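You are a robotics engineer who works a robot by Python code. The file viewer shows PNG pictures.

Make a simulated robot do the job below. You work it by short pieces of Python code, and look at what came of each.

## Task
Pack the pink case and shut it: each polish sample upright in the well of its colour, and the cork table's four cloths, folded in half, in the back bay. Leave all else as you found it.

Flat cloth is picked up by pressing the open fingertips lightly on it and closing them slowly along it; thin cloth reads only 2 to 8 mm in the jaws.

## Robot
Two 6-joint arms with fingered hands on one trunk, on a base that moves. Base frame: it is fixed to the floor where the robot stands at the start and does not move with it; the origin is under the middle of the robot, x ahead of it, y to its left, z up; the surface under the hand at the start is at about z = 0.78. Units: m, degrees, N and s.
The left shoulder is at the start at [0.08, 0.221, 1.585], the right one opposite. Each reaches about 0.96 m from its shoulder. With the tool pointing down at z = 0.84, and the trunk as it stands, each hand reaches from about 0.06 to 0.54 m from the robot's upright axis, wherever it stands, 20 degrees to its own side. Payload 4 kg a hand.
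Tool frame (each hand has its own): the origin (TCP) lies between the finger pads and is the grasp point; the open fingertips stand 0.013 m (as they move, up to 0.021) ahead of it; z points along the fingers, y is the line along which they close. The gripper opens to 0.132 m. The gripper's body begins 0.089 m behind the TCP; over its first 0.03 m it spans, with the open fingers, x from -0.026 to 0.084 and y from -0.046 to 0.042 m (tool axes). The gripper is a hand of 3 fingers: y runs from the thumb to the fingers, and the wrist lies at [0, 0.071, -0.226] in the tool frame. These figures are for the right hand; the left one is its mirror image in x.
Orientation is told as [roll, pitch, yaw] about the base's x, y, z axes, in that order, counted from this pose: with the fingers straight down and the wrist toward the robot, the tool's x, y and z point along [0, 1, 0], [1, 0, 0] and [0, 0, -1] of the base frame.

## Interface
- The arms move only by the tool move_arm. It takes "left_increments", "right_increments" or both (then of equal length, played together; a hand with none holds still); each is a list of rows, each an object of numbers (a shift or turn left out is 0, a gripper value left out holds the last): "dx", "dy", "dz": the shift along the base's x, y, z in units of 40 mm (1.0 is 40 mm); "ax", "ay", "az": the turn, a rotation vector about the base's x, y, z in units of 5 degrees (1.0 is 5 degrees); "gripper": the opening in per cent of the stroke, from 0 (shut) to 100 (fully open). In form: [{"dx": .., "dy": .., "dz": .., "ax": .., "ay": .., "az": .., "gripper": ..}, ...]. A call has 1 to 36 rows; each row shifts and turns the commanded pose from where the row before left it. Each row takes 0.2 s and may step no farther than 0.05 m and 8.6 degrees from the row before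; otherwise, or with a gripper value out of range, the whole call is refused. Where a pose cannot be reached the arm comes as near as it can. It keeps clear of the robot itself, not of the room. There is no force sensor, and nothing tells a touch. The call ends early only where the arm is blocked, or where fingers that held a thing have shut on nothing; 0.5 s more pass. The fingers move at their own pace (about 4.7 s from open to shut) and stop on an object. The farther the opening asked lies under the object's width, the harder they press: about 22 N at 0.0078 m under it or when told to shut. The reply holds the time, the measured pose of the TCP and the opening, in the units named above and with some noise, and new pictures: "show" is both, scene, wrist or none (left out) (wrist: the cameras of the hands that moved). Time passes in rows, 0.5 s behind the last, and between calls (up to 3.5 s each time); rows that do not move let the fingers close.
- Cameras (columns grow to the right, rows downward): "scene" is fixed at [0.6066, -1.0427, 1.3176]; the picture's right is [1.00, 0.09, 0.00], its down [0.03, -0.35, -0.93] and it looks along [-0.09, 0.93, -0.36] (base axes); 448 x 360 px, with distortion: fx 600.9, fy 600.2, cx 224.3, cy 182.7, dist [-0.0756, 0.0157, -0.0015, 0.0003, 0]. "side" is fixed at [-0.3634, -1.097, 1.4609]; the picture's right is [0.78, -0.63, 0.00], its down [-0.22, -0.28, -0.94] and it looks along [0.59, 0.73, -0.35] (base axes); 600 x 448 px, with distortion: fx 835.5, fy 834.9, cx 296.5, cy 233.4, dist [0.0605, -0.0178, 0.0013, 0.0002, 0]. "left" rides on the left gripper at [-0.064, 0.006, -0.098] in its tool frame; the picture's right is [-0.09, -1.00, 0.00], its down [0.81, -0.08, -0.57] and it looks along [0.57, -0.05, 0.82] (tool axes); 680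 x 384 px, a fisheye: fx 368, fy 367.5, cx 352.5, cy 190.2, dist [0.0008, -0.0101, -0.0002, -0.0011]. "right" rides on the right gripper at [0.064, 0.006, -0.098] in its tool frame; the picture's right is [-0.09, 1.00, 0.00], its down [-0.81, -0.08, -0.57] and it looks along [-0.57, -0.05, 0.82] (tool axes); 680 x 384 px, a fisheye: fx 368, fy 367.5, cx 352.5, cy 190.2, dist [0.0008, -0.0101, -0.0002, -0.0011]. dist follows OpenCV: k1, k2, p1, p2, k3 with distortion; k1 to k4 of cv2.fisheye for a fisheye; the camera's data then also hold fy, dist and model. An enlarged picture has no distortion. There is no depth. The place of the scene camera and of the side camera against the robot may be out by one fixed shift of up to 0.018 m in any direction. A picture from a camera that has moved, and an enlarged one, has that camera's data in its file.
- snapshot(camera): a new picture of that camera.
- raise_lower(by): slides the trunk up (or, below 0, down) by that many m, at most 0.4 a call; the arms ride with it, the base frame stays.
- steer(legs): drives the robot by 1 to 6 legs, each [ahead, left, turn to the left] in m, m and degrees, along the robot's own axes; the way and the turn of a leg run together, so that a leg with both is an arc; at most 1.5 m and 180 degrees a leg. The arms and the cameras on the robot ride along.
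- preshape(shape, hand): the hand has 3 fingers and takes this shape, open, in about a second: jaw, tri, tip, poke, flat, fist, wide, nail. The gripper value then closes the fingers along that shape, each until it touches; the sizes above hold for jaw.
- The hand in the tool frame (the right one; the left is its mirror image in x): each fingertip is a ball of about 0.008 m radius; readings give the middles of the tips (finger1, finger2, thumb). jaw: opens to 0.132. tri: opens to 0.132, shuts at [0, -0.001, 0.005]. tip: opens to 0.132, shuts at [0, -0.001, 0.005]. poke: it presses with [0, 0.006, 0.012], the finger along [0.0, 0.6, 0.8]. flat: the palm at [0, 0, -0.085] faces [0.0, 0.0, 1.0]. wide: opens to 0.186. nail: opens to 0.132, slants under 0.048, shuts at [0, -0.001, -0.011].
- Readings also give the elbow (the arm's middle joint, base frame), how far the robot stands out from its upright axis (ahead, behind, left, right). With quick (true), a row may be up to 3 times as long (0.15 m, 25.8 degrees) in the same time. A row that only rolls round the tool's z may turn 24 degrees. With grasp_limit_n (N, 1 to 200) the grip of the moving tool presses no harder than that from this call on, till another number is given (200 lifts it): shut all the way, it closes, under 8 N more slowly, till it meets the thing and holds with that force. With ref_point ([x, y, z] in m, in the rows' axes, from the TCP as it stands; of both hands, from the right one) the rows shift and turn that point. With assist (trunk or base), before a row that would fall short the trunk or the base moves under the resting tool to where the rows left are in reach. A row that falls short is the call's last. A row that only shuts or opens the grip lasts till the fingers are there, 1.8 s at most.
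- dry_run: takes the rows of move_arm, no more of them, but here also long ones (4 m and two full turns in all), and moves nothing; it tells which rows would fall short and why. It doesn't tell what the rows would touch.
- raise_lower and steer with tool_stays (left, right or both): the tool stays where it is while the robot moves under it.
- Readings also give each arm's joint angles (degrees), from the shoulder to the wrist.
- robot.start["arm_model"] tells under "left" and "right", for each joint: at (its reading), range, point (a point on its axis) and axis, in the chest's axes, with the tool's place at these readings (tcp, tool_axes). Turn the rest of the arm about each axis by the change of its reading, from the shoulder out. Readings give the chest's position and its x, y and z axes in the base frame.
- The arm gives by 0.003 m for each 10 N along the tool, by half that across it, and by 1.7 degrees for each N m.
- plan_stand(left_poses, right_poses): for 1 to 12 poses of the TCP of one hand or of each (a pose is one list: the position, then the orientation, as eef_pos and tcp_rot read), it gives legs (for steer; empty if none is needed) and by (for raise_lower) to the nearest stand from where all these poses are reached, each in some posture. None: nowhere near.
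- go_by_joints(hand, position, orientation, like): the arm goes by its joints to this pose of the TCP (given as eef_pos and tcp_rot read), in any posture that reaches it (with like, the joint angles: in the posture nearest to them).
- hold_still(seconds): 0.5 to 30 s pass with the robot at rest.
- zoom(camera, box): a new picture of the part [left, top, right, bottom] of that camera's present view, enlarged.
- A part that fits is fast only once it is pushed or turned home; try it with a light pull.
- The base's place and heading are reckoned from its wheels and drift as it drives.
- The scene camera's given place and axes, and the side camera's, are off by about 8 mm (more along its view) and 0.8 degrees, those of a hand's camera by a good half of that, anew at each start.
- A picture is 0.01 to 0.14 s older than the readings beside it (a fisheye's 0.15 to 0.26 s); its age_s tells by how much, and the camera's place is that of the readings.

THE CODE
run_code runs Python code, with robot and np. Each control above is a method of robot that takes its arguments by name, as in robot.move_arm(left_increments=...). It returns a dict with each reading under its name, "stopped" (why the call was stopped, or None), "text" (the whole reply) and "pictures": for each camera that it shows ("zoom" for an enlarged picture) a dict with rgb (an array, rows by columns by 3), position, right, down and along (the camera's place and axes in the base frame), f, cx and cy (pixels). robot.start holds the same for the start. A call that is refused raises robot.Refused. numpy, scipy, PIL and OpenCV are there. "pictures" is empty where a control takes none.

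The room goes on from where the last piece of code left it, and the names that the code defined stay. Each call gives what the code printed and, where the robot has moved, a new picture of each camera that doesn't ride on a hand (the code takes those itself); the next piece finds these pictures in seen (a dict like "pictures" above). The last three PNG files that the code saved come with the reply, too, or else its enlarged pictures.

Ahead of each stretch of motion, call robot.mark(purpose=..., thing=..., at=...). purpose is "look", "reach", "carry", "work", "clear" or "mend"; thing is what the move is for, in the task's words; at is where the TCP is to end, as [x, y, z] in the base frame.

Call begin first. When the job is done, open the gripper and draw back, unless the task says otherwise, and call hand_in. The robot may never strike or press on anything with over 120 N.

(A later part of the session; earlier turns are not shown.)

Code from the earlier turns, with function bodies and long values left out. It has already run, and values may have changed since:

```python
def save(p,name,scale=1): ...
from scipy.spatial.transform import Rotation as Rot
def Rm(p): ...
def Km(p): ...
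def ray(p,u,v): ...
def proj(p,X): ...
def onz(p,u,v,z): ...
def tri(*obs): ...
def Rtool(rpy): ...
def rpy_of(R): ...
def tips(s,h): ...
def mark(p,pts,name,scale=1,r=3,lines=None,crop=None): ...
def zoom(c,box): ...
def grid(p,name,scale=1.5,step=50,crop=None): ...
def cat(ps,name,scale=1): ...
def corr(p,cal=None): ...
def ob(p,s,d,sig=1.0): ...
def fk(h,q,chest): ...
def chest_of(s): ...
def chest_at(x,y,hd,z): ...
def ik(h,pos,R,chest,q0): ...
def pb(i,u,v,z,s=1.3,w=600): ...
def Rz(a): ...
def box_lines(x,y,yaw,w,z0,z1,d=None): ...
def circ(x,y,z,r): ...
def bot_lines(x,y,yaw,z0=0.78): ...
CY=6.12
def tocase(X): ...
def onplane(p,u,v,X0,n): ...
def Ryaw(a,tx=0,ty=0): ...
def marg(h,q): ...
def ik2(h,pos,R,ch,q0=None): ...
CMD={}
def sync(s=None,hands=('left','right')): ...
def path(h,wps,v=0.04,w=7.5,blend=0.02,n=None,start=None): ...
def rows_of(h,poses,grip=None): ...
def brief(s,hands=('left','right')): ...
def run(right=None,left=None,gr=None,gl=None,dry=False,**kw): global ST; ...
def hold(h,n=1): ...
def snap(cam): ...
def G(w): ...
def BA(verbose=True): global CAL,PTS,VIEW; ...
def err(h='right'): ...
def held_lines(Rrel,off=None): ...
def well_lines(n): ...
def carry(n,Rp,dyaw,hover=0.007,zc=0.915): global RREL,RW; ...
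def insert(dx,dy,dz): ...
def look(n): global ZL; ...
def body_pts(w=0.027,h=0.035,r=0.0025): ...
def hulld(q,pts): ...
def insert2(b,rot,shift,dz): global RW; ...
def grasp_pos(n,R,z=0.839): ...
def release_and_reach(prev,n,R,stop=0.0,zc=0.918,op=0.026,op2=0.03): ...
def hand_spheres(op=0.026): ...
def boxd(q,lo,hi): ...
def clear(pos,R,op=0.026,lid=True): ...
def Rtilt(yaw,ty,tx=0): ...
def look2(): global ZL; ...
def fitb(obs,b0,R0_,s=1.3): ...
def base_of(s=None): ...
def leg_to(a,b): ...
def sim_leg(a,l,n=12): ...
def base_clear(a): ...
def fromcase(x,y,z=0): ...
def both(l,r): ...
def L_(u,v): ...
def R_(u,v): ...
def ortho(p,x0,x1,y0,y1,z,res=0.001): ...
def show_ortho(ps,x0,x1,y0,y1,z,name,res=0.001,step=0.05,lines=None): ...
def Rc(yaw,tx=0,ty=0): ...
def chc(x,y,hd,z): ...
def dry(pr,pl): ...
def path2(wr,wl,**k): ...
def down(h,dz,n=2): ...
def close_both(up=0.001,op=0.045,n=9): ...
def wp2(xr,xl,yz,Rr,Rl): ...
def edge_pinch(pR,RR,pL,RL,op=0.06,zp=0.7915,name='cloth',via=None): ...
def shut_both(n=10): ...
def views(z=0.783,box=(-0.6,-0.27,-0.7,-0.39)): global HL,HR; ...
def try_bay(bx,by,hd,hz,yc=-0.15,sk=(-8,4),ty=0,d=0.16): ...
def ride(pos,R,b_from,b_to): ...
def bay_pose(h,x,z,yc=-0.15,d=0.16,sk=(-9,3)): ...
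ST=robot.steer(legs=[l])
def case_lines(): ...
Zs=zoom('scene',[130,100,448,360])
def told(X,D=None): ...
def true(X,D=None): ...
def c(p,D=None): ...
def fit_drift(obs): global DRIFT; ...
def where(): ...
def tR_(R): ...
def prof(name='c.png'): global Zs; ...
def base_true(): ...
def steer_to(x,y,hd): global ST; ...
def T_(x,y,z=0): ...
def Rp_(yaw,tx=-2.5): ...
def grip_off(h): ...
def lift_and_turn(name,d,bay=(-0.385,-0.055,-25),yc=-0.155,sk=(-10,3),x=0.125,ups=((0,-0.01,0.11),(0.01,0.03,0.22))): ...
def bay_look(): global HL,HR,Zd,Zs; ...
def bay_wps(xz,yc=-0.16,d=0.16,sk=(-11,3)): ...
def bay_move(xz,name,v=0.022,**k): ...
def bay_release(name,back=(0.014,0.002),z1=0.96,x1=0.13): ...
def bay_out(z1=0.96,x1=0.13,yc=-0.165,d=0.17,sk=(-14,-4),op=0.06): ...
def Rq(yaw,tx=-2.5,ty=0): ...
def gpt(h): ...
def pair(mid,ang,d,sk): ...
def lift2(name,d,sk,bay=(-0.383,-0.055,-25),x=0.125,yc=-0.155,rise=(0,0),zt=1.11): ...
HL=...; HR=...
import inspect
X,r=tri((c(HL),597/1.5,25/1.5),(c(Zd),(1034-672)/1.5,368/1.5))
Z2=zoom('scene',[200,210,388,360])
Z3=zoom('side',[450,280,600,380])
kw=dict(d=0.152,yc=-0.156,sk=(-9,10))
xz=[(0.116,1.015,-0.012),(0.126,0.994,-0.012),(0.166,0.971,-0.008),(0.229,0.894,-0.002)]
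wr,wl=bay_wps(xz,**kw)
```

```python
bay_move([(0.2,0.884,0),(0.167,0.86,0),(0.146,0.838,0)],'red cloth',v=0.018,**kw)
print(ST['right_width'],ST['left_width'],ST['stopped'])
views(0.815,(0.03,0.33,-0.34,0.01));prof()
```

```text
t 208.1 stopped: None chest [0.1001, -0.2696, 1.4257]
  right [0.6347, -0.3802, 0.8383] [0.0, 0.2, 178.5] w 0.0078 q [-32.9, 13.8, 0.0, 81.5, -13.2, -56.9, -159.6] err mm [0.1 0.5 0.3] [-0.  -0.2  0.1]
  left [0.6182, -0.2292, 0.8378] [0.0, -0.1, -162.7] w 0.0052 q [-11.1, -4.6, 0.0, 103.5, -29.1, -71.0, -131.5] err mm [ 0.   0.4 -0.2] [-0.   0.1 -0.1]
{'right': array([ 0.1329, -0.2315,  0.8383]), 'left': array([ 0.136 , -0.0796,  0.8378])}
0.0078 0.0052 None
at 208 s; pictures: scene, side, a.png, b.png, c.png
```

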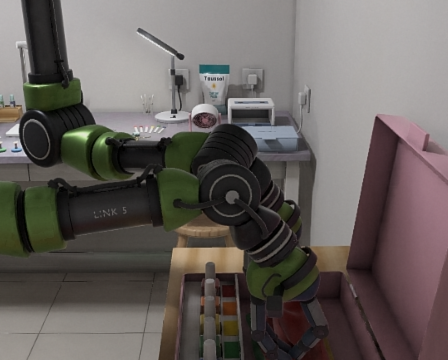

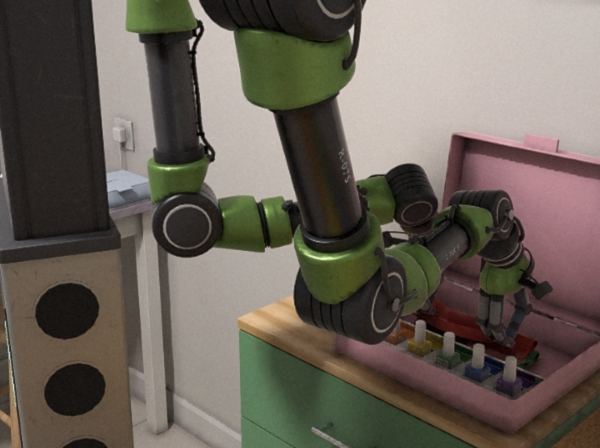

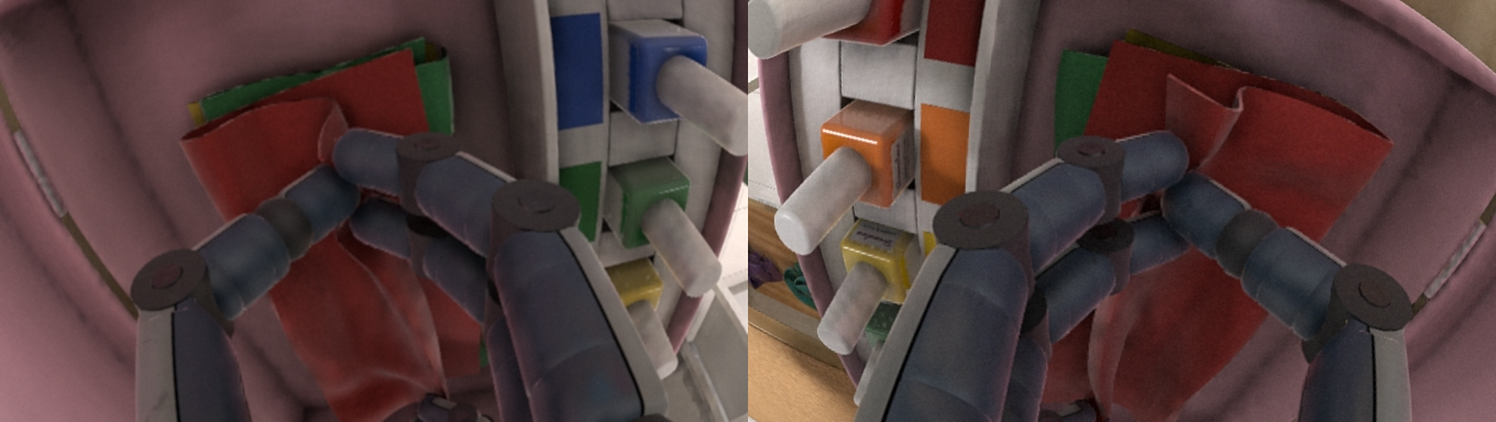

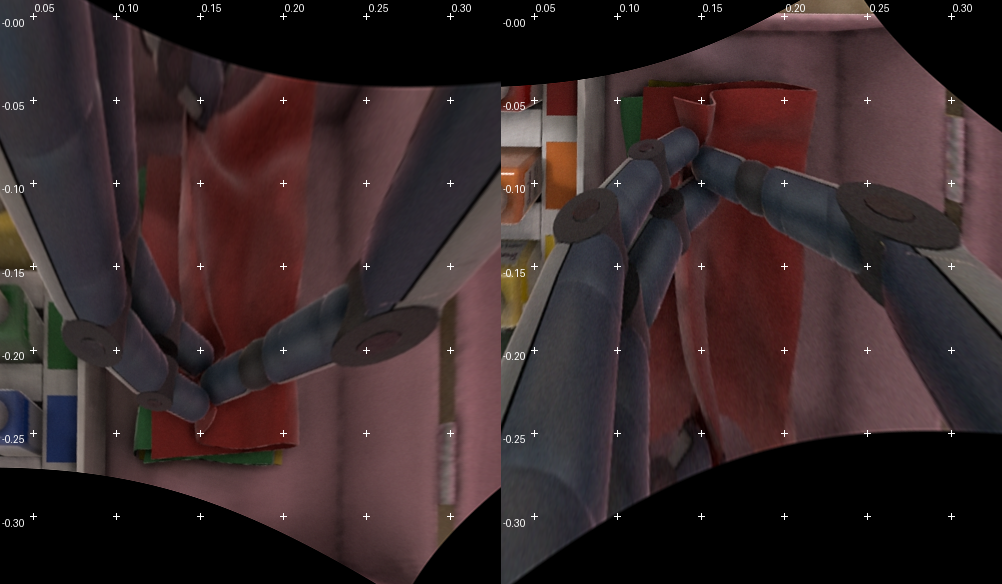

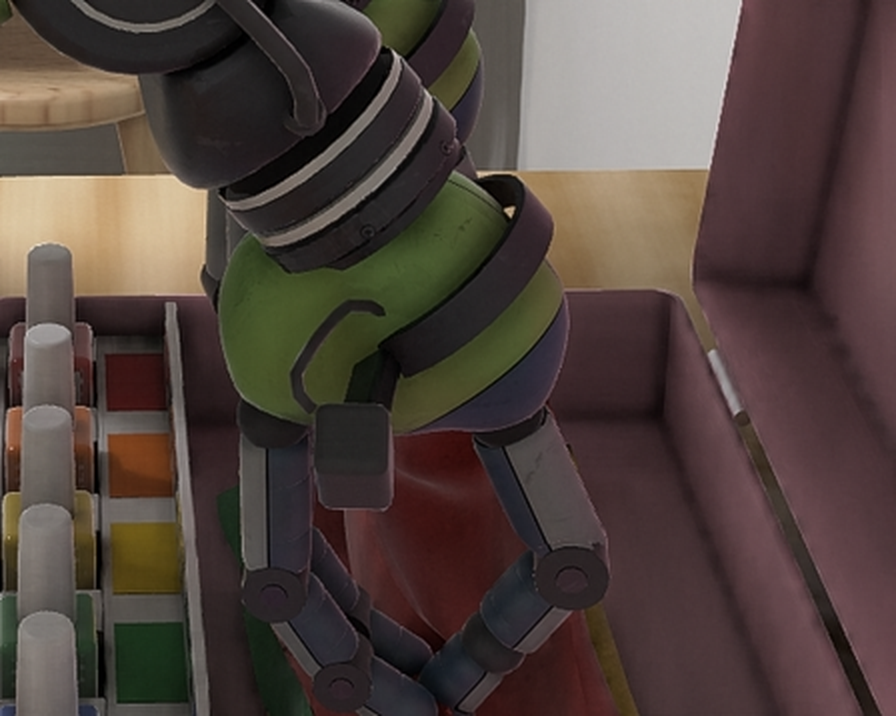

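```python
bay_release('red cloth',back=(0.012,0.009))
print(ST['right_width'],ST['left_width'],ST['stopped'])
views(0.815,(0.03,0.33,-0.34,0.01));prof()
```

```text
t 209.5 stopped: None chest [0.1003, -0.2696, 1.4257]
  right [0.6463, -0.3787, 0.8456] [0.1, 0.2, 178.4] w 0.0274 q [-32.7, 15.7, 0.0, 80.1, -12.9, -57.5, -159.9] err mm [-0.3  0.7 -0.4] [-0.1 -0.2 -0. ]
  left [0.6273, -0.2278, 0.8457] [0.0, -0.1, -162.6] w 0.0278 q [-10.2, -3.4, 0.0, 103.6, -28.5, -71.8, -133.0] err mm [ 0.2  0.8 -0.3] [-0.   0.1 -0. ]
0.0274 0.0278 None
at 210 s; pictures: scene, side, a.png, b.png, c.png
```

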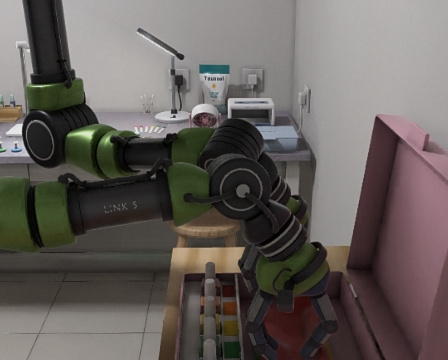

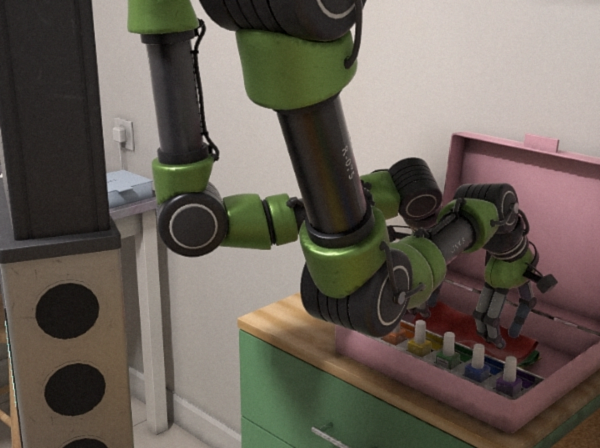

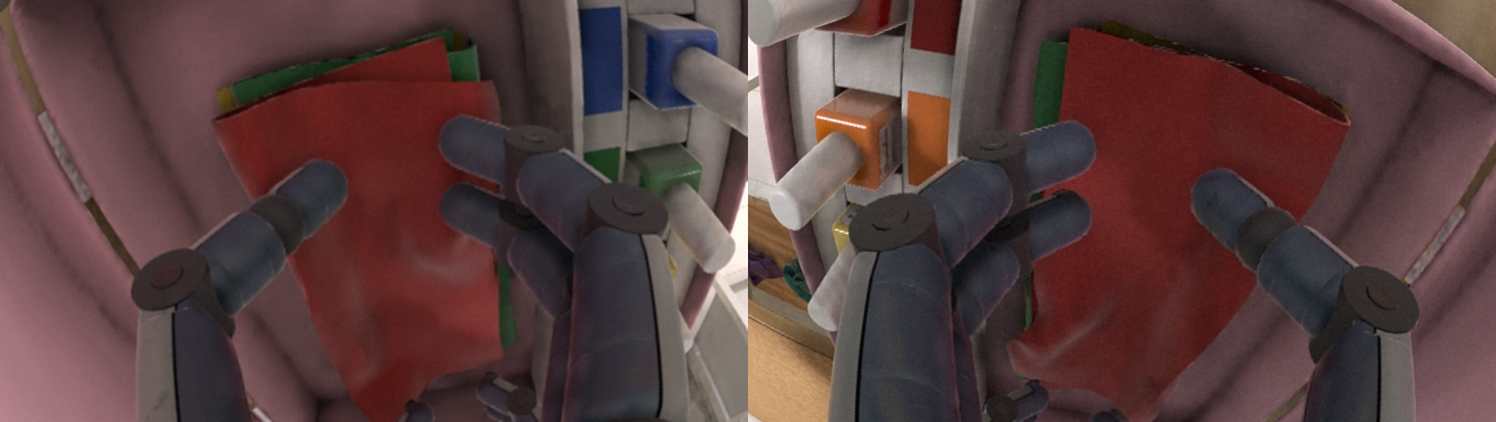

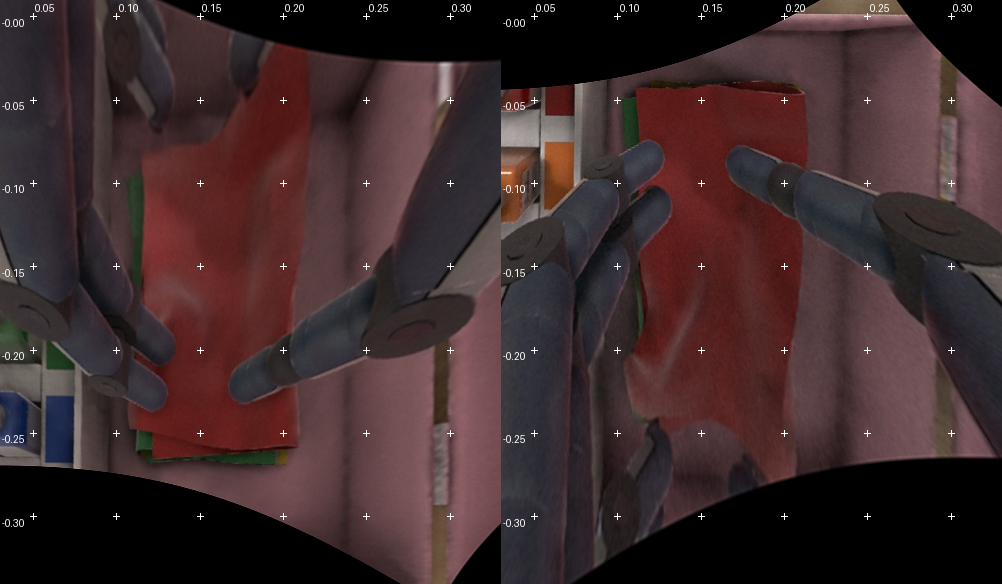

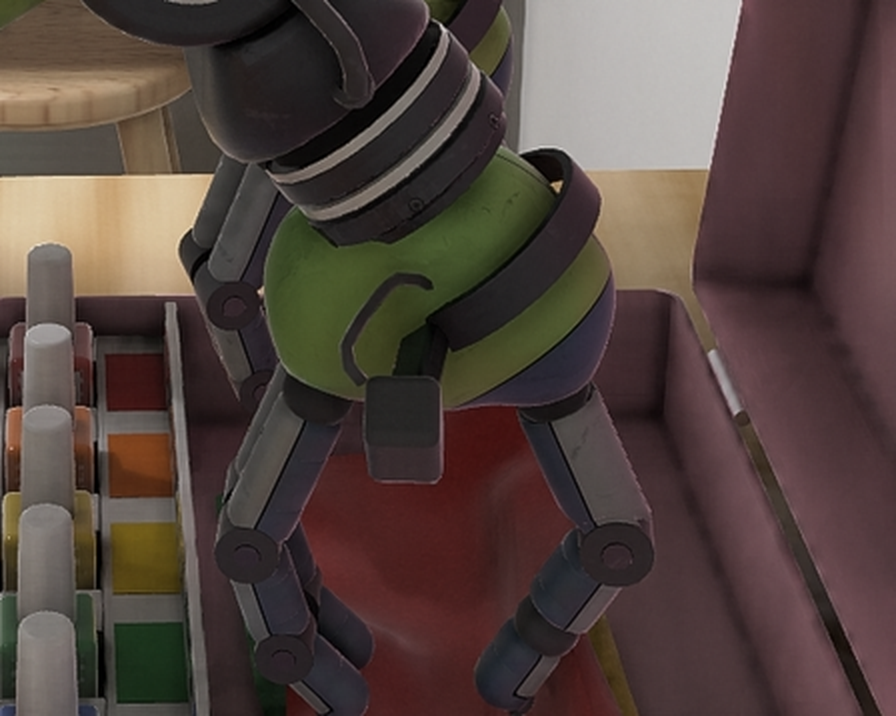

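```python
bay_out(z1=0.97,sk=(-16,-3),op=0.056)
a_=base_true()
for tg in [(-0.335,-0.085,-90),(-0.34,-0.08,-90),(-0.35,-0.075,-90),(-0.345,-0.08,-88),(-0.36,-0.07,-88)]:
    tgt=np.r_[fromcase(*tg[:2])[:2],tg[2]+CY];l=leg_to(a_,tgt);print(tg,np.round(l,3),np.array([base_clear(q) for q in sim_leg(a_,l,24)]).min(0))
views(0.815,(0.03,0.33,-0.34,0.01))
Z2=zoom('scene',[200,210,388,360]);Z3=zoom('side',[400,270,600,400]);cat([Z2,Z3],'c.png',1.5)
```

```text
t 211.2 stopped: None chest [0.1003, -0.2696, 1.4257]
  right [0.6343, -0.3986, 0.97] [-0.1, 0.2, 171.3] w 0.0551 q [-31.7, 16.8, 0.0, 99.7, -14.9, -78.9, -159.0] err mm [0.1 0.3 0. ] [ 0.1 -0.2 -0.1]
  left [0.6129, -0.2301, 0.9705] [0.2, 0.0, -175.4] w 0.0551 q [-9.6, -1.9, 0.0, 123.5, -19.5, -86.1, -153.4] err mm [0.6 0.2 0.5] [-0.2 -0.   0.2]
(-0.335, -0.085, -90) [  0.056   0.024 -65.248] [-0.011  0.016]
(-0.34, -0.08, -90) [  0.049   0.023 -65.248] [-0.007  0.018]
(-0.35, -0.075, -90) [  0.038   0.017 -65.248] [-0.003  0.018]
(-0.345, -0.08, -88) [  0.046   0.017 -63.248] [-0.006  0.016]
(-0.36, -0.07, -88) [  0.028   0.01  -63.248] [0.001 0.019]
at 211 s; pictures: scene, side, a.png, b.png, c.png
```

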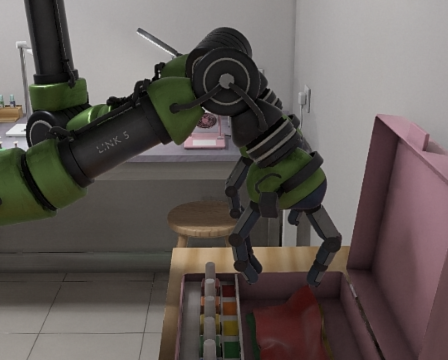

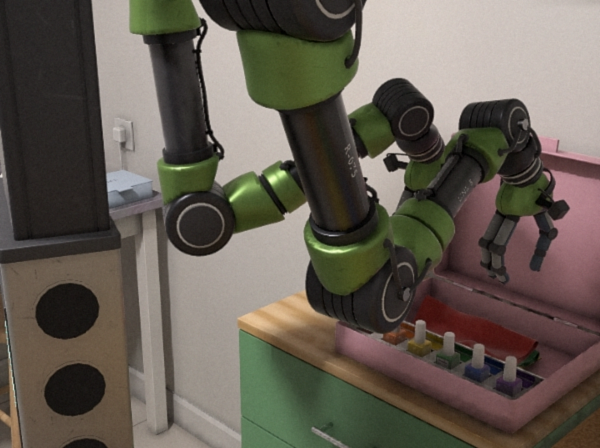

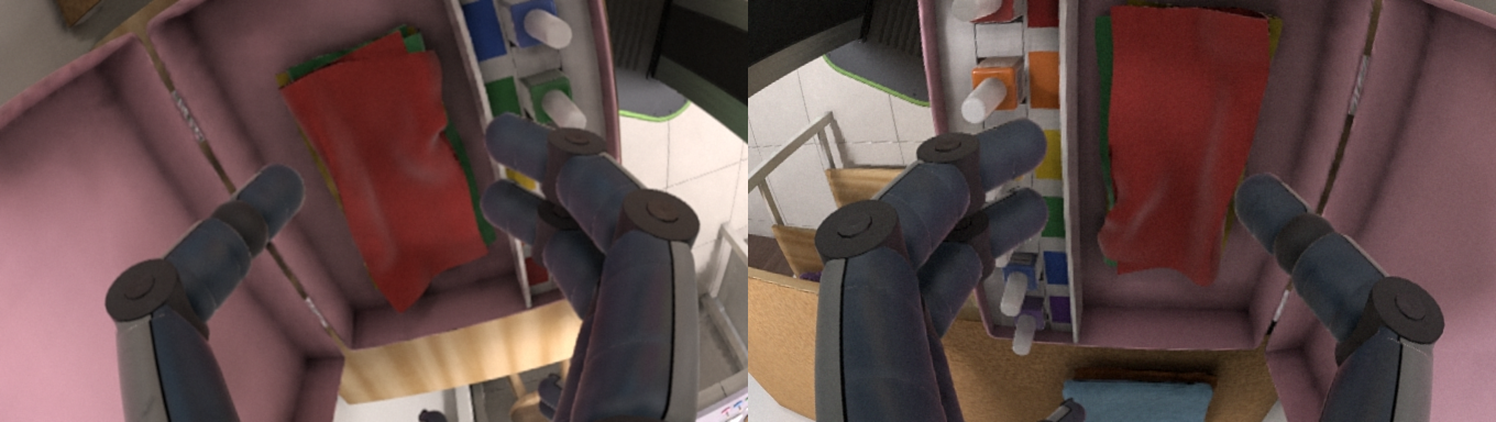

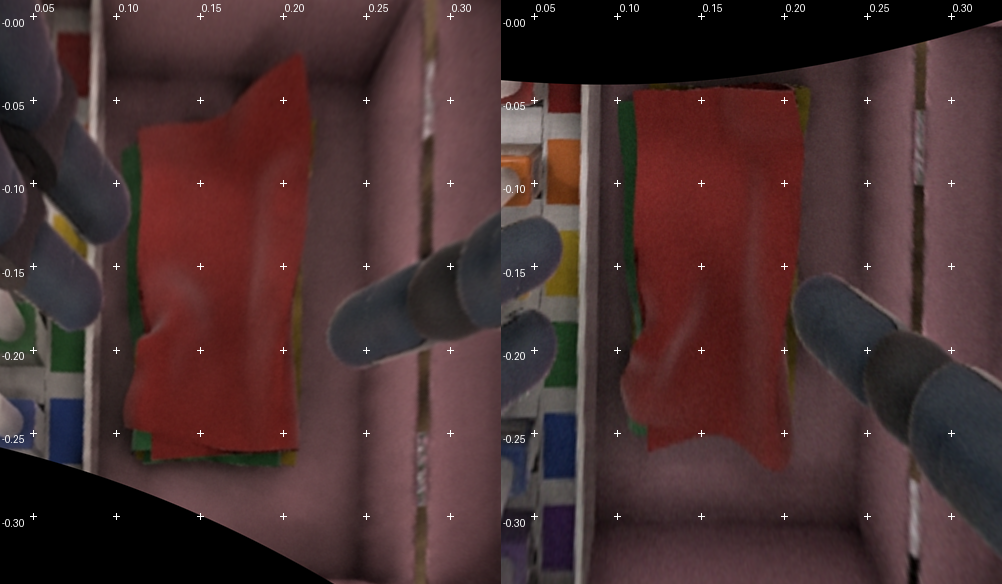

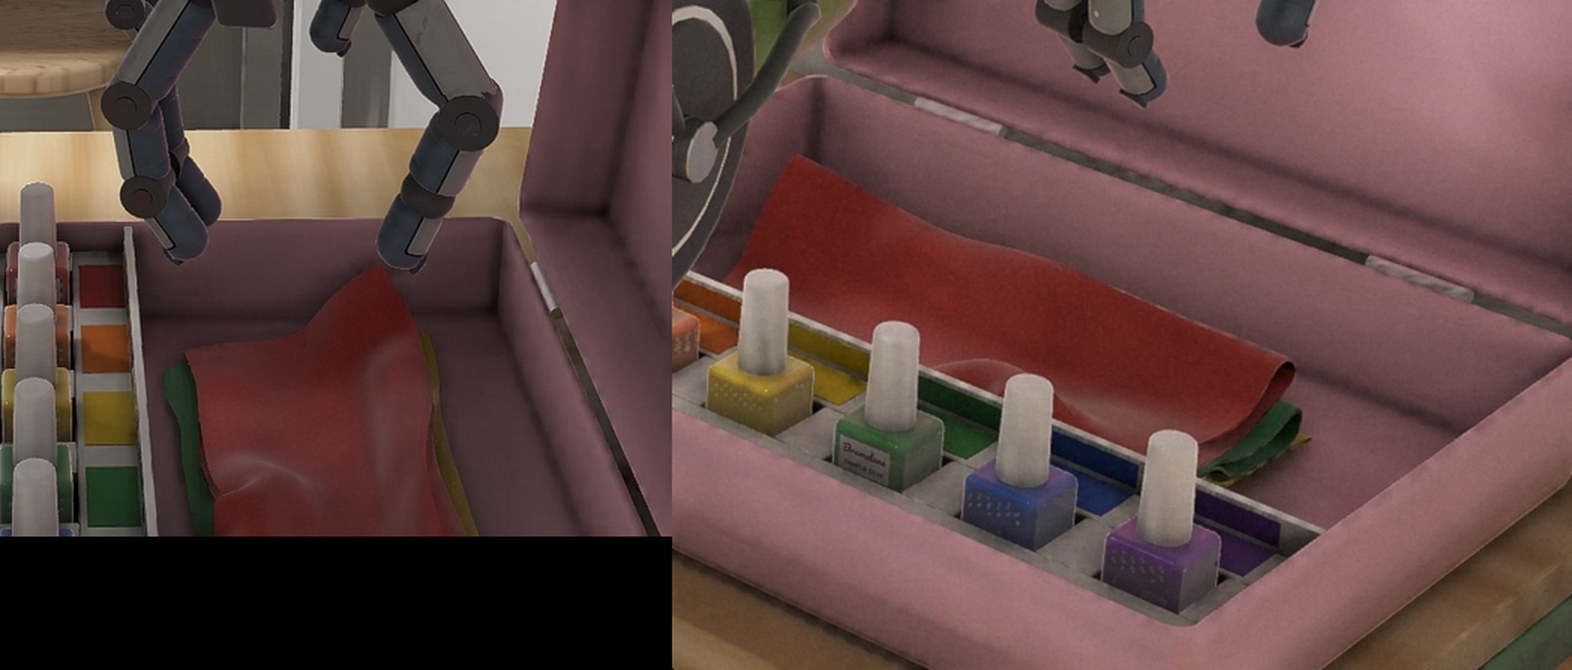

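```python
X,r=tri((c(Z2),383/1.5,266/1.5),(c(Z3),(795-672)/1.5,155/1.5));print('loop top left',tocase(X),r)
X,r=tri((c(HR),280/1.1,75/1.1),(c(Z3),(1290-672)/1.5,362/1.5));print('loop top right',tocase(X),r)
for st in [(-0.383,-0.053,-90),(-0.383,-0.06,-88),(-0.38,-0.066,-88),(-0.375,-0.07,-88),(-0.38,-0.05,-80),(-0.375,-0.075,-90),(-0.37,-0.08,-90)]:
    tgt=np.r_[fromcase(*st[:2])[:2],st[2]+CY];l=leg_to(a_,tgt);cl=np.array([base_clear(q) for q in sim_leg(a_,l,24)]).min(0)
    for zc in(1.34,1.31,1.28):
        ch=chc(*st,zc);o=[]
        for h,P,yw in(('right',(-0.218,-0.722,0.792),94),('left',(-0.056,-0.73,0.792),106)):
            q,e=ik2(h,fromcase(*P),Rc(yw)@Rot.from_euler('x',-2.5,degrees=True).as_matrix(),ch,ST[h+'_joint angles']);o.append((np.round(q).astype(int).tolist(),round(float(e),4)))
        print(st,cl,zc,o)
```

```text
loop top left [ 0.2002 -0.0393  0.8318] [0.0001, 0.0001]
loop top right [ 0.1967 -0.2654  0.8265] [0.0047, 0.0047]
(-0.383, -0.053, -90) [0.009 0.023] 1.34 [([-36, 58, 0, 12, -30, -40, -130], 0.0064), ([9, 27, 0, 68, -5, -58, -172], 0.0004)]
(-0.383, -0.053, -90) [0.009 0.023] 1.31 [([-36, 54, 0, 24, -25, -48, -137], 0.0), ([9, 28, 0, 73, -5, -63, -172], 0.0017)]
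(-0.383, -0.053, -90) [0.009 0.023] 1.28 [([-36, 51, 0, 36, -22, -56, -141], 0.0), ([9, 28, 0, 77, -5, -68, -172], 0.0029)]
(-0.383, -0.06, -88) [0.008 0.02 ] 1.34 [([-34, 52, 0, 23, -27, -46, -134], 0.0), ([7, 27, 0, 68, -5, -58, -172], 0.0)]
(-0.383, -0.06, -88) [0.008 0.02 ] 1.31 [([-34, 48, 0, 37, -23, -54, -139], 0.0), ([7, 28, 0, 73, -5, -63, -172], 0.0009)]
(-0.383, -0.06, -88) [0.008 0.02 ] 1.28 [([-34, 47, 0, 44, -22, -60, -142], 0.0), ([7, 28, 0, 77, -5, -68, -172], 0.0021)]
(-0.38, -0.066, -88) [0.007 0.018] 1.34 [([-34, 48, 0, 31, -25, -49, -136], 0.0), ([7, 26, 0, 70, -5, -59, -172], 0.0)]
(-0.38, -0.066, -88) [0.007 0.018] 1.31 [([-34, 46, 0, 41, -23, -56, -140], 0.0), ([7, 26, 0, 74, -5, -64, -172], 0.0004)]
(-0.38, -0.066, -88) [0.007 0.018] 1.28 [([-34, 45, 0, 48, -22, -62, -143], 0.0), ([7, 27, 0, 78, -5, -68, -172], 0.0017)]
(-0.375, -0.07, -88) [0.005 0.017] 1.34 [([-34, 46, 0, 36, -24, -51, -138], 0.0), ([6, 25, 0, 71, -5, -60, -171], 0.0)]
(-0.375, -0.07, -88) [0.005 0.017] 1.31 [([-34, 44, 0, 44, -22, -58, -141], 0.0), ([6, 26, 0, 76, -5, -64, -172], 0.0)]
(-0.375, -0.07, -88) [0.005 0.017] 1.28 [([-34, 43, 0, 50, -21, -63, -143], 0.0), ([6, 26, 0, 80, -5, -69, -172], 0.0004)]
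(-0.38, -0.05, -80) [0.009 0.024] 1.34 [([-26, 42, 0, 43, -23, -54, -140], 0.0), ([-3, 35, 0, 55, -6, -53, -169], 0.0)]
(-0.38, -0.05, -80) [0.009 0.024] 1.31 [([-26, 41, 0, 50, -22, -60, -142], 0.0), ([-3, 35, 0, 60, -6, -58, -170], 0.0)]
(-0.38, -0.05, -80) [0.009 0.024] 1.28 [([-26, 40, 0, 56, -21, -65, -144], 0.0), ([-3, 35, 0, 65, -6, -63, -170], 0.0)]
(-0.375, -0.075, -90) [0.005 0.015] 1.34 [([-36, 48, 0, 33, -25, -50, -137], 0.0), ([9, 23, 0, 74, -5, -61, -172], 0.0)]
(-0.375, -0.075, -90) [0.005 0.015] 1.31 [([-36, 45, 0, 42, -23, -57, -140], 0.0), ([9, 24, 0, 79, -5, -66, -172], 0.0009)]
(-0.375, -0.075, -90) [0.005 0.015] 1.28 [([-36, 44, 0, 49, -21, -62, -143], 0.0), ([9, 24, 0, 83, -5, -70, -172], 0.0021)]
(-0.37, -0.08, -90) [0.003 0.013] 1.34 [([-36, 45, 0, 38, -24, -52, -138], 0.0), ([8, 22, 0, 76, -5, -61, -171], 0.0)]
(-0.37, -0.08, -90) [0.003 0.013] 1.31 [([-36, 43, 0, 46, -22, -58, -141], 0.0), ([8, 23, 0, 80, -5, -66, -172], 0.0)]
(-0.37, -0.08, -90) [0.003 0.013] 1.28 [([-36, 43, 0, 52, -21, -63, -144], 0.0), ([8, 23, 0, 84, -5, -71, -172], 0.0009)]
at 211 s; pictures: none, as the robot has not moved
```

```python
robot.mark(purpose='reach',thing='blue cloth',at=[float(v) for v in T_(-0.218,-0.722,0.792)])
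steer_to(-0.379,-0.057,-81)
views(0.783,(-0.32,0.06,-1.0,-0.62))
```

```text
leg [  0.006   0.001 -56.248] clear [0.008 0.021]
t 214.6 stopped: None chest [0.1027, -0.2757, 1.4258]
  left [0.4192, -0.6801, 0.9697] [0.2, -0.1, 128.2] w 0.0551 q [-9.5, -1.9, 0.0, 123.5, -19.5, -86.1, -153.3] err mm [0. 0. 0.] [0. 0. 0.]
  right [0.291, -0.7919, 0.9696] [-0.1, 0.1, 114.9] w 0.0551 q [-31.7, 16.9, 0.0, 99.6, -14.9, -78.8, -159.0] err mm [0. 0. 0.] [0. 0. 0.]
base [-0.3812 -0.0592] -81.14746439462154
{'right': array([-0.2611, -0.5954,  0.9696]), 'left': array([-0.1196, -0.5011,  0.9697])}
at 215 s; pictures: scene, side, a.png, b.png
```

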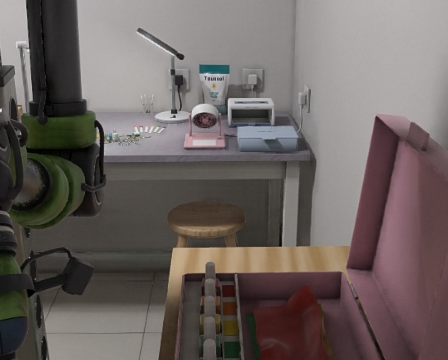

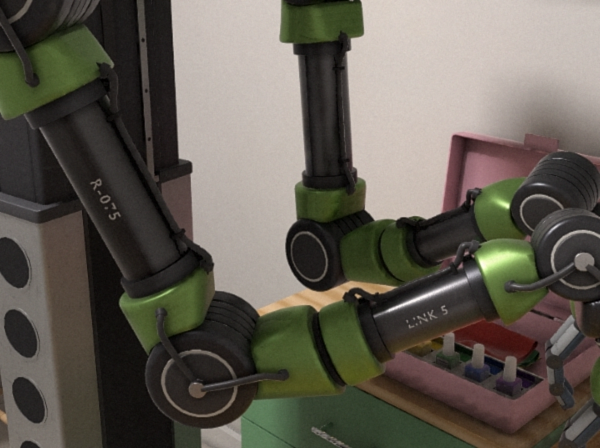

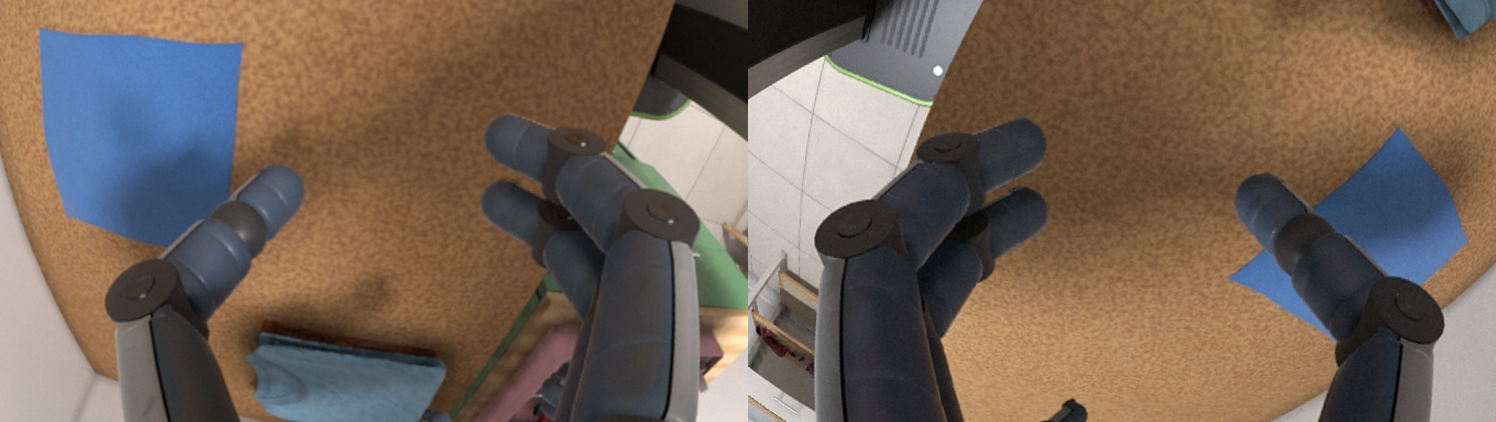

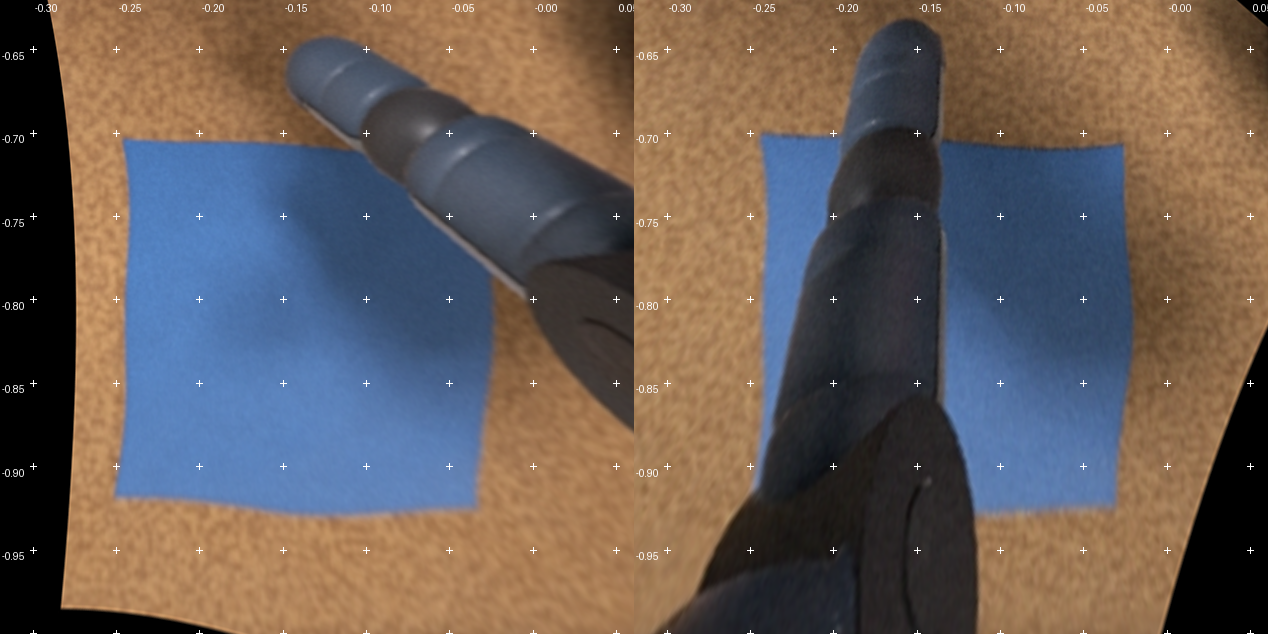

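```python
bT=base_true();bx,by=tocase([bT[0],bT[1],0])[:2];hd=bT[2]-CY
for zc in(1.40,1.38,1.36,1.34):
    ch=chc(bx,by,hd,zc)
    for yR,yL in((92,103),(96,106)):
        o=[]
        for h,P,yw in(('right',(-0.22,-0.713,0.792),yR),('left',(-0.061,-0.72,0.792),yL)):
            q,e=ik2(h,fromcase(*P),Rc(yw)@Rot.from_euler('x',-2.5,degrees=True).as_matrix(),ch,ST[h+'_joint angles']);o.append((np.round(q).astype(int).tolist(),round(float(e),4)))
        print(zc,yR,yL,o)
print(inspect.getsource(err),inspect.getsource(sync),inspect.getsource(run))
```

```text
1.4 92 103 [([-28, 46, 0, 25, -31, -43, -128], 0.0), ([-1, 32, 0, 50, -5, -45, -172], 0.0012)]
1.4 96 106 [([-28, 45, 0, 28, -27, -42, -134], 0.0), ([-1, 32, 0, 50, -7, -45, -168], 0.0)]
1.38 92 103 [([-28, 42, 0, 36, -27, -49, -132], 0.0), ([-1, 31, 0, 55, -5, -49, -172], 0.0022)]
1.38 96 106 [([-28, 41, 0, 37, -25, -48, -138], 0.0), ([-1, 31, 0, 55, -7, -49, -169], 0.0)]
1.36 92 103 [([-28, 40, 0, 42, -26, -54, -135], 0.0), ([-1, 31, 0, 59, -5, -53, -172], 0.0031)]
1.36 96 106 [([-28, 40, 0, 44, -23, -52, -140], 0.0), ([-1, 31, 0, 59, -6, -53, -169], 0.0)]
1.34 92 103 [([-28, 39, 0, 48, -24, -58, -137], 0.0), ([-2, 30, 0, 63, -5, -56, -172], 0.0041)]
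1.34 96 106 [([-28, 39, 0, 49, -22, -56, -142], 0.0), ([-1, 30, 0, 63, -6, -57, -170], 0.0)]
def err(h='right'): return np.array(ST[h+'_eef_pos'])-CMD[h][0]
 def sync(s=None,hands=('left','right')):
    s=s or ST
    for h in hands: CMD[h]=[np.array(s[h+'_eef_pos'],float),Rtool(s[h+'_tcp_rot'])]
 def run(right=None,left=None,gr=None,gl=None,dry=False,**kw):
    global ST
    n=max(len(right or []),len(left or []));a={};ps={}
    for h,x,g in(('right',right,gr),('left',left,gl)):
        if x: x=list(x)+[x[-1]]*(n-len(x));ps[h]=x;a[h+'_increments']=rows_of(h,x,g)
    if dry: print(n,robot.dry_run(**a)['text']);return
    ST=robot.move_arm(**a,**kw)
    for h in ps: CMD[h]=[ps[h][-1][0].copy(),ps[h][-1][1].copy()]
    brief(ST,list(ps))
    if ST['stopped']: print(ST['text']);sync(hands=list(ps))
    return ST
at 215 s; pictures: none, as the robot has not moved
```

```python
robot.mark(purpose='reach',thing='blue cloth',at=[float(v) for v in T_(-0.22,-0.713,0.792)])
ST=robot.raise_lower(by=-0.05);sync();brief(ST)
res=edge_pinch(T_(-0.2205,-0.713,0.792),Rp_(94),T_(-0.0605,-0.720,0.792),Rp_(106),op=0.056,zp=0.792,name='blue cloth')
where();print(ST['right_fingertips'],ST['left_fingertips'])
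views(0.783,(-0.30,0.03,-0.85,-0.62))
```

```text
t 215.8 stopped: None chest [0.1027, -0.2754, 1.3758]
  left [0.419, -0.6798, 0.9204] [0.2, -0.1, 128.3] w 0.0551 q [-9.6, -1.9, 0.0, 123.6, -19.6, -86.2, -153.4] err mm [0. 0. 0.] [0. 0. 0.]
  right [0.2908, -0.7915, 0.9205] [-0.1, 0.2, 114.9] w 0.0551 q [-31.7, 16.8, 0.0, 99.7, -14.9, -79.0, -159.0] err mm [0. 0. 0.] [0. 0. 0.]
t 218.3 stopped: None chest [0.1022, -0.2743, 1.3762]
  right [0.3468, -0.9039, 0.7951] [0.0, -2.0, 101.3] w 0.0548 q [-28.2, 40.0, 0.0, 41.2, -25.6, -51.0, -135.9] err mm [ 0.3 -0.6  3.1] [-0.5 -0.1 -0.1]
  left [0.5064, -0.8906, 0.796] [0.1, -1.8, 113.5] w 0.0551 q [-1.3, 30.2, 0.0, 58.4, -6.7, -50.7, -168.9] err mm [ 0.4 -1.   4. ] [-0.7 -0.2  0.1]
{'right': array([-0.2203, -0.7136,  0.7951]), 'left': array([-0.0603, -0.7211,  0.796 ])}
[[0.0115, 0.0353, 0.0054], [-0.012, 0.0352, 0.005], [-0.0001, -0.0366, 0.0045]] [[-0.012, 0.0358, 0.0054], [0.0115, 0.0357, 0.0049], [-0.0001, -0.0357, 0.0038]]
at 218 s; pictures: scene, side, a.png, b.png
```

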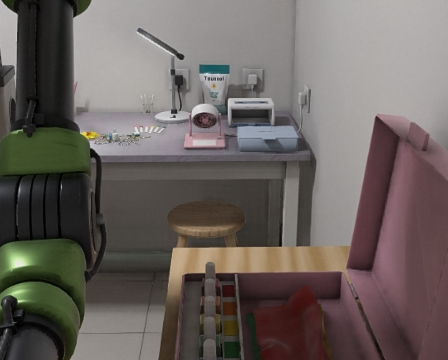

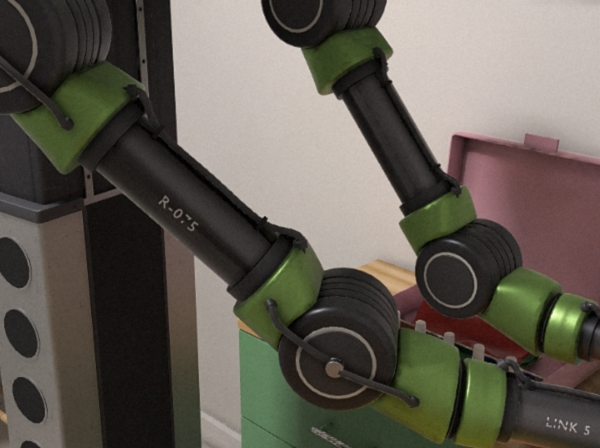

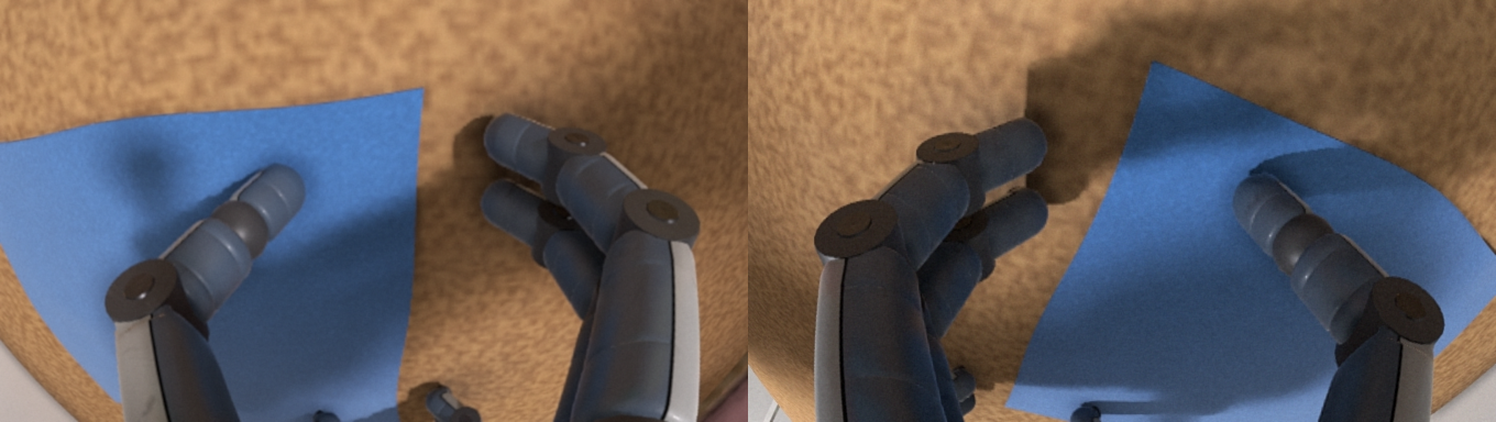

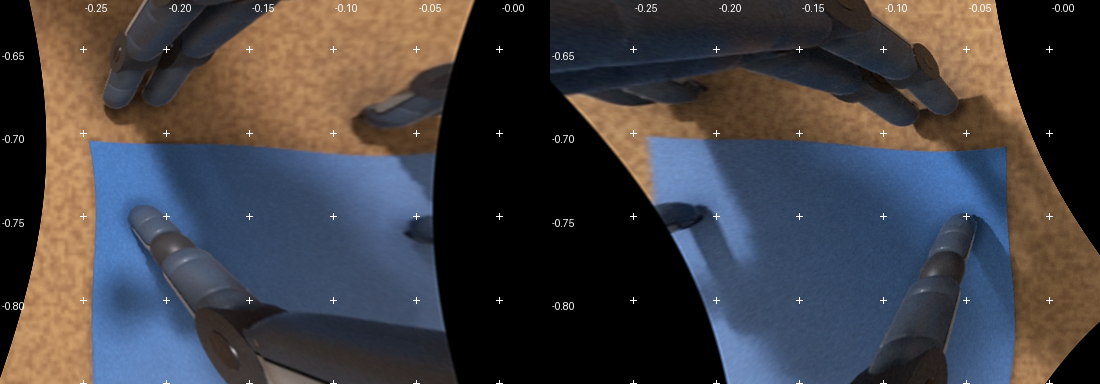

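```python
robot.mark(purpose='work',thing='blue cloth',at=[float(v) for v in CMD['right'][0]])
shut_both(2)
print(ST['right_width'],ST['left_width'])
views(0.783,(-0.30,0.03,-0.85,-0.62))
```

```text
t 222.1 stopped: stopped in row 2 (left hand): the held thing left the tool; the commanded pose is now the measured one chest [0.1035, -0.2767, 1.3758]
  right [0.3474, -0.9043, 0.7928] [0.0, -2.3, 101.4] w 0.0081 q [-28.2, 39.9, 0.0, 41.3, -25.5, -51.0, -136.0] err mm [ 0.9 -1.   0.8] [-0.2 -0.  -0. ]
  left [0.5076, -0.8926, 0.7962] [0.2, -1.8, 113.5] w 0.0 q [-1.3, 30.1, 0.0, 58.8, -6.6, -51.0, -169.0] err mm [ 1.6 -3.   4.2] [-0.7 -0.1  0.1]
time: 222.1
left_eef_pos: [0.5076, -0.8926, 0.7962]
left_tcp_rot: [0.2, -1.8, 113.5]
left_width: 0.0
left_shape: jaw
left_fingertips: [[-0.011, -0.001, 0.005], [0.0117, -0.0002, 0.0056], [0.0001, -0.0136, 0.0036]]
left_joint angles: [-1.3, 30.1, 0.0, 58.8, -6.6, -51.0, -169.0]
left_elbow: [0.393, -0.501, 1.071]
right_eef_pos: [0.3474, -0.9043, 0.7928]
right_tcp_rot: [0.0, -2.3, 101.4]
right_width: 0.0081
right_shape: jaw
right_fingertips: [[0.0122, -0.0066, 0.0004], [-0.0125, -0.0074, 0.0023], [0.0004, -0.0205, 0.0003]]
right_joint angles: [-28.2, 39.9, 0.0, 41.3, -25.5, -51.0, -136.0]
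right_elbow: [0.101, -0.604, 1.113]
left joints allow a turn about the tool's z of: [0.0, -70.0]
right joints allow a turn about the tool's z of: [20.0, -20.0]
trunk travel left (down, up): [-0.629, 0.211]
robot x, y, heading: [0.1019, -0.2742, -73.9]
stands out: [0.77, 0.29, 0.31, 0.32]
chest position: [0.1035, -0.2767, 1.3758]
chest axes: [[0.2802, -0.9599, -0.0032], [0.9599, 0.2802, -0.0007], [0.0016, -0.0028, 1.0]]
stopped in row 2 (left hand): the held thing left the tool; the commanded pose is now the measured one
[[0.0122, -0.0066, 0.0004], [-0.0125, -0.0074, 0.0023], [0.0004, -0.0205, 0.0003]] [[-0.011, -0.001, 0.005], [0.0117, -0.0002, 0.0056], [0.0001, -0.0136, 0.0036]]
0.0081 0.0
at 222 s; pictures: scene, side, a.png, b.png
```

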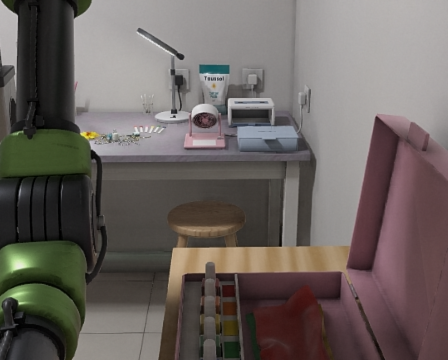

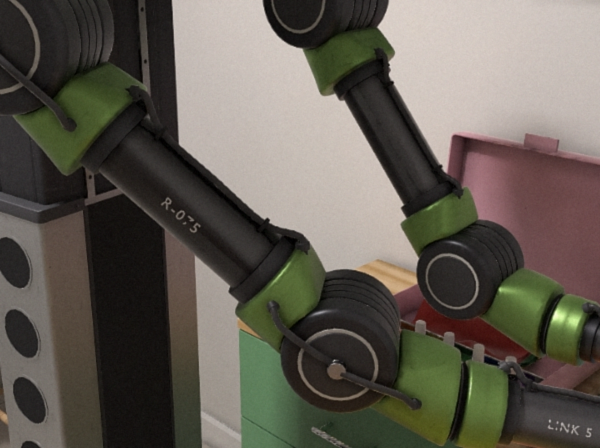

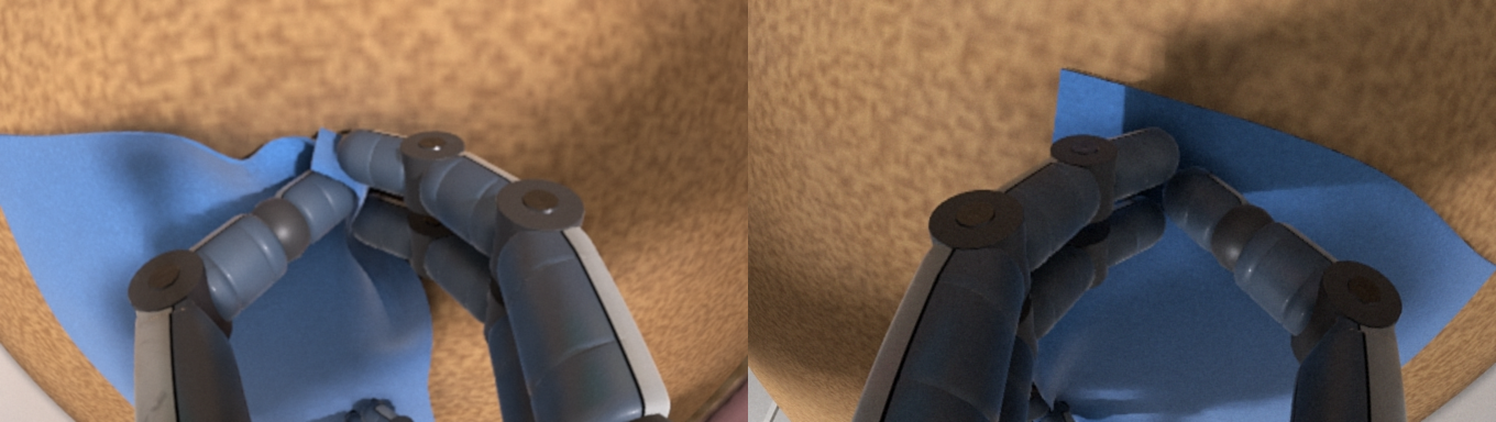

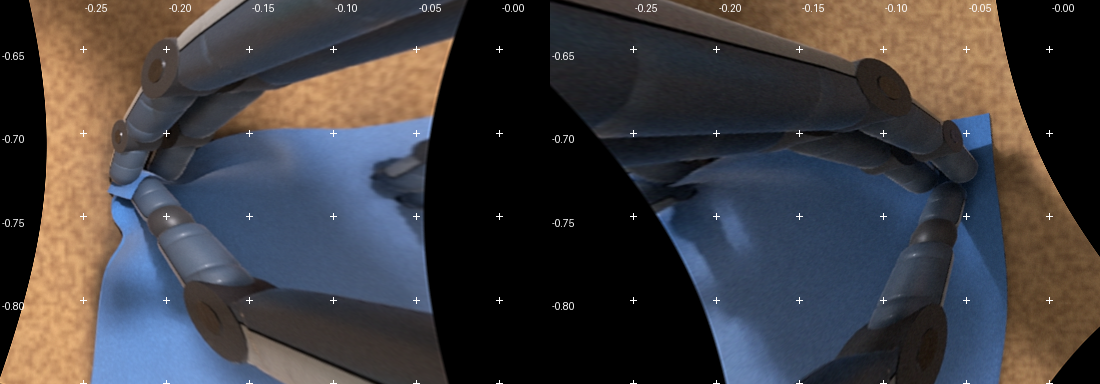

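```python
import linecache
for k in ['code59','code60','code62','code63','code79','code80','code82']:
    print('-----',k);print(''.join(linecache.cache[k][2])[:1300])
cat([zoom('right',[220,60,460,260]),zoom('left',[240,40,520,260])],'c.png')
show_ortho([HR,HL],-0.28,0.0,-0.82,-0.65,0.783,'b.png',res=0.0004)
```

```text
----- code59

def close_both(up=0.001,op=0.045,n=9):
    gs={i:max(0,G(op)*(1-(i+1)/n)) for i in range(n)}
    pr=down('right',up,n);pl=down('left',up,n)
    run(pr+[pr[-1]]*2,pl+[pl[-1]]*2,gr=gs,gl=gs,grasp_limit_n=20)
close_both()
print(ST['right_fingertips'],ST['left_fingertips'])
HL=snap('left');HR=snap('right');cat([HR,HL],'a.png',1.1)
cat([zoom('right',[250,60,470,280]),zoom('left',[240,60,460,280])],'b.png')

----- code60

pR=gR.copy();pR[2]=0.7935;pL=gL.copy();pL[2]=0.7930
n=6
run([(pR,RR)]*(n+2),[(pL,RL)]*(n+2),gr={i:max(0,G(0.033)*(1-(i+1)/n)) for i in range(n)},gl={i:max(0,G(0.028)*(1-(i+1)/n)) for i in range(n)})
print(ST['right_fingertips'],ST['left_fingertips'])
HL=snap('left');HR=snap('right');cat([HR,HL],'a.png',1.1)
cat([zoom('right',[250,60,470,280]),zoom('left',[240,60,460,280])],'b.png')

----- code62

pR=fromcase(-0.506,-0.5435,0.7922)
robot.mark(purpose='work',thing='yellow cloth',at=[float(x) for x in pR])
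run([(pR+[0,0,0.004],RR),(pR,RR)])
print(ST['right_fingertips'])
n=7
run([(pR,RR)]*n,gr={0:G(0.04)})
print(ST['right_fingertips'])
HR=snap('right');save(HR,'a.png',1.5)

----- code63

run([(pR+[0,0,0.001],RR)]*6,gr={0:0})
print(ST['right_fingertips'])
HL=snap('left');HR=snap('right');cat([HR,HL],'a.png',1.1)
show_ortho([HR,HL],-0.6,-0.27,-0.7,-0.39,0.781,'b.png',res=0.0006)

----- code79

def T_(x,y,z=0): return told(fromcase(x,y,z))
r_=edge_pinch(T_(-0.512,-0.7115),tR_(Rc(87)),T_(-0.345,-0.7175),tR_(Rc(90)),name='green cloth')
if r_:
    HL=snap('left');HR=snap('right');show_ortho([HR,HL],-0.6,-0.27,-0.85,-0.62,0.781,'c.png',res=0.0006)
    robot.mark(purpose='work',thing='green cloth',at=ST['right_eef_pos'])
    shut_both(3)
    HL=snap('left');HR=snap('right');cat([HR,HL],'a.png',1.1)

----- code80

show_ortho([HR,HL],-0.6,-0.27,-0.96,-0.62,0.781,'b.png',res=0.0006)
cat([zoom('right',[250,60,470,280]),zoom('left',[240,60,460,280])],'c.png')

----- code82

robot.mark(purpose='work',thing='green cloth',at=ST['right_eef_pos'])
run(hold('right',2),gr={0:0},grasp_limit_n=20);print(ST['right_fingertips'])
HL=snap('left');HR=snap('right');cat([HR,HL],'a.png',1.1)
at 222 s; pictures: c.png, b.png
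```

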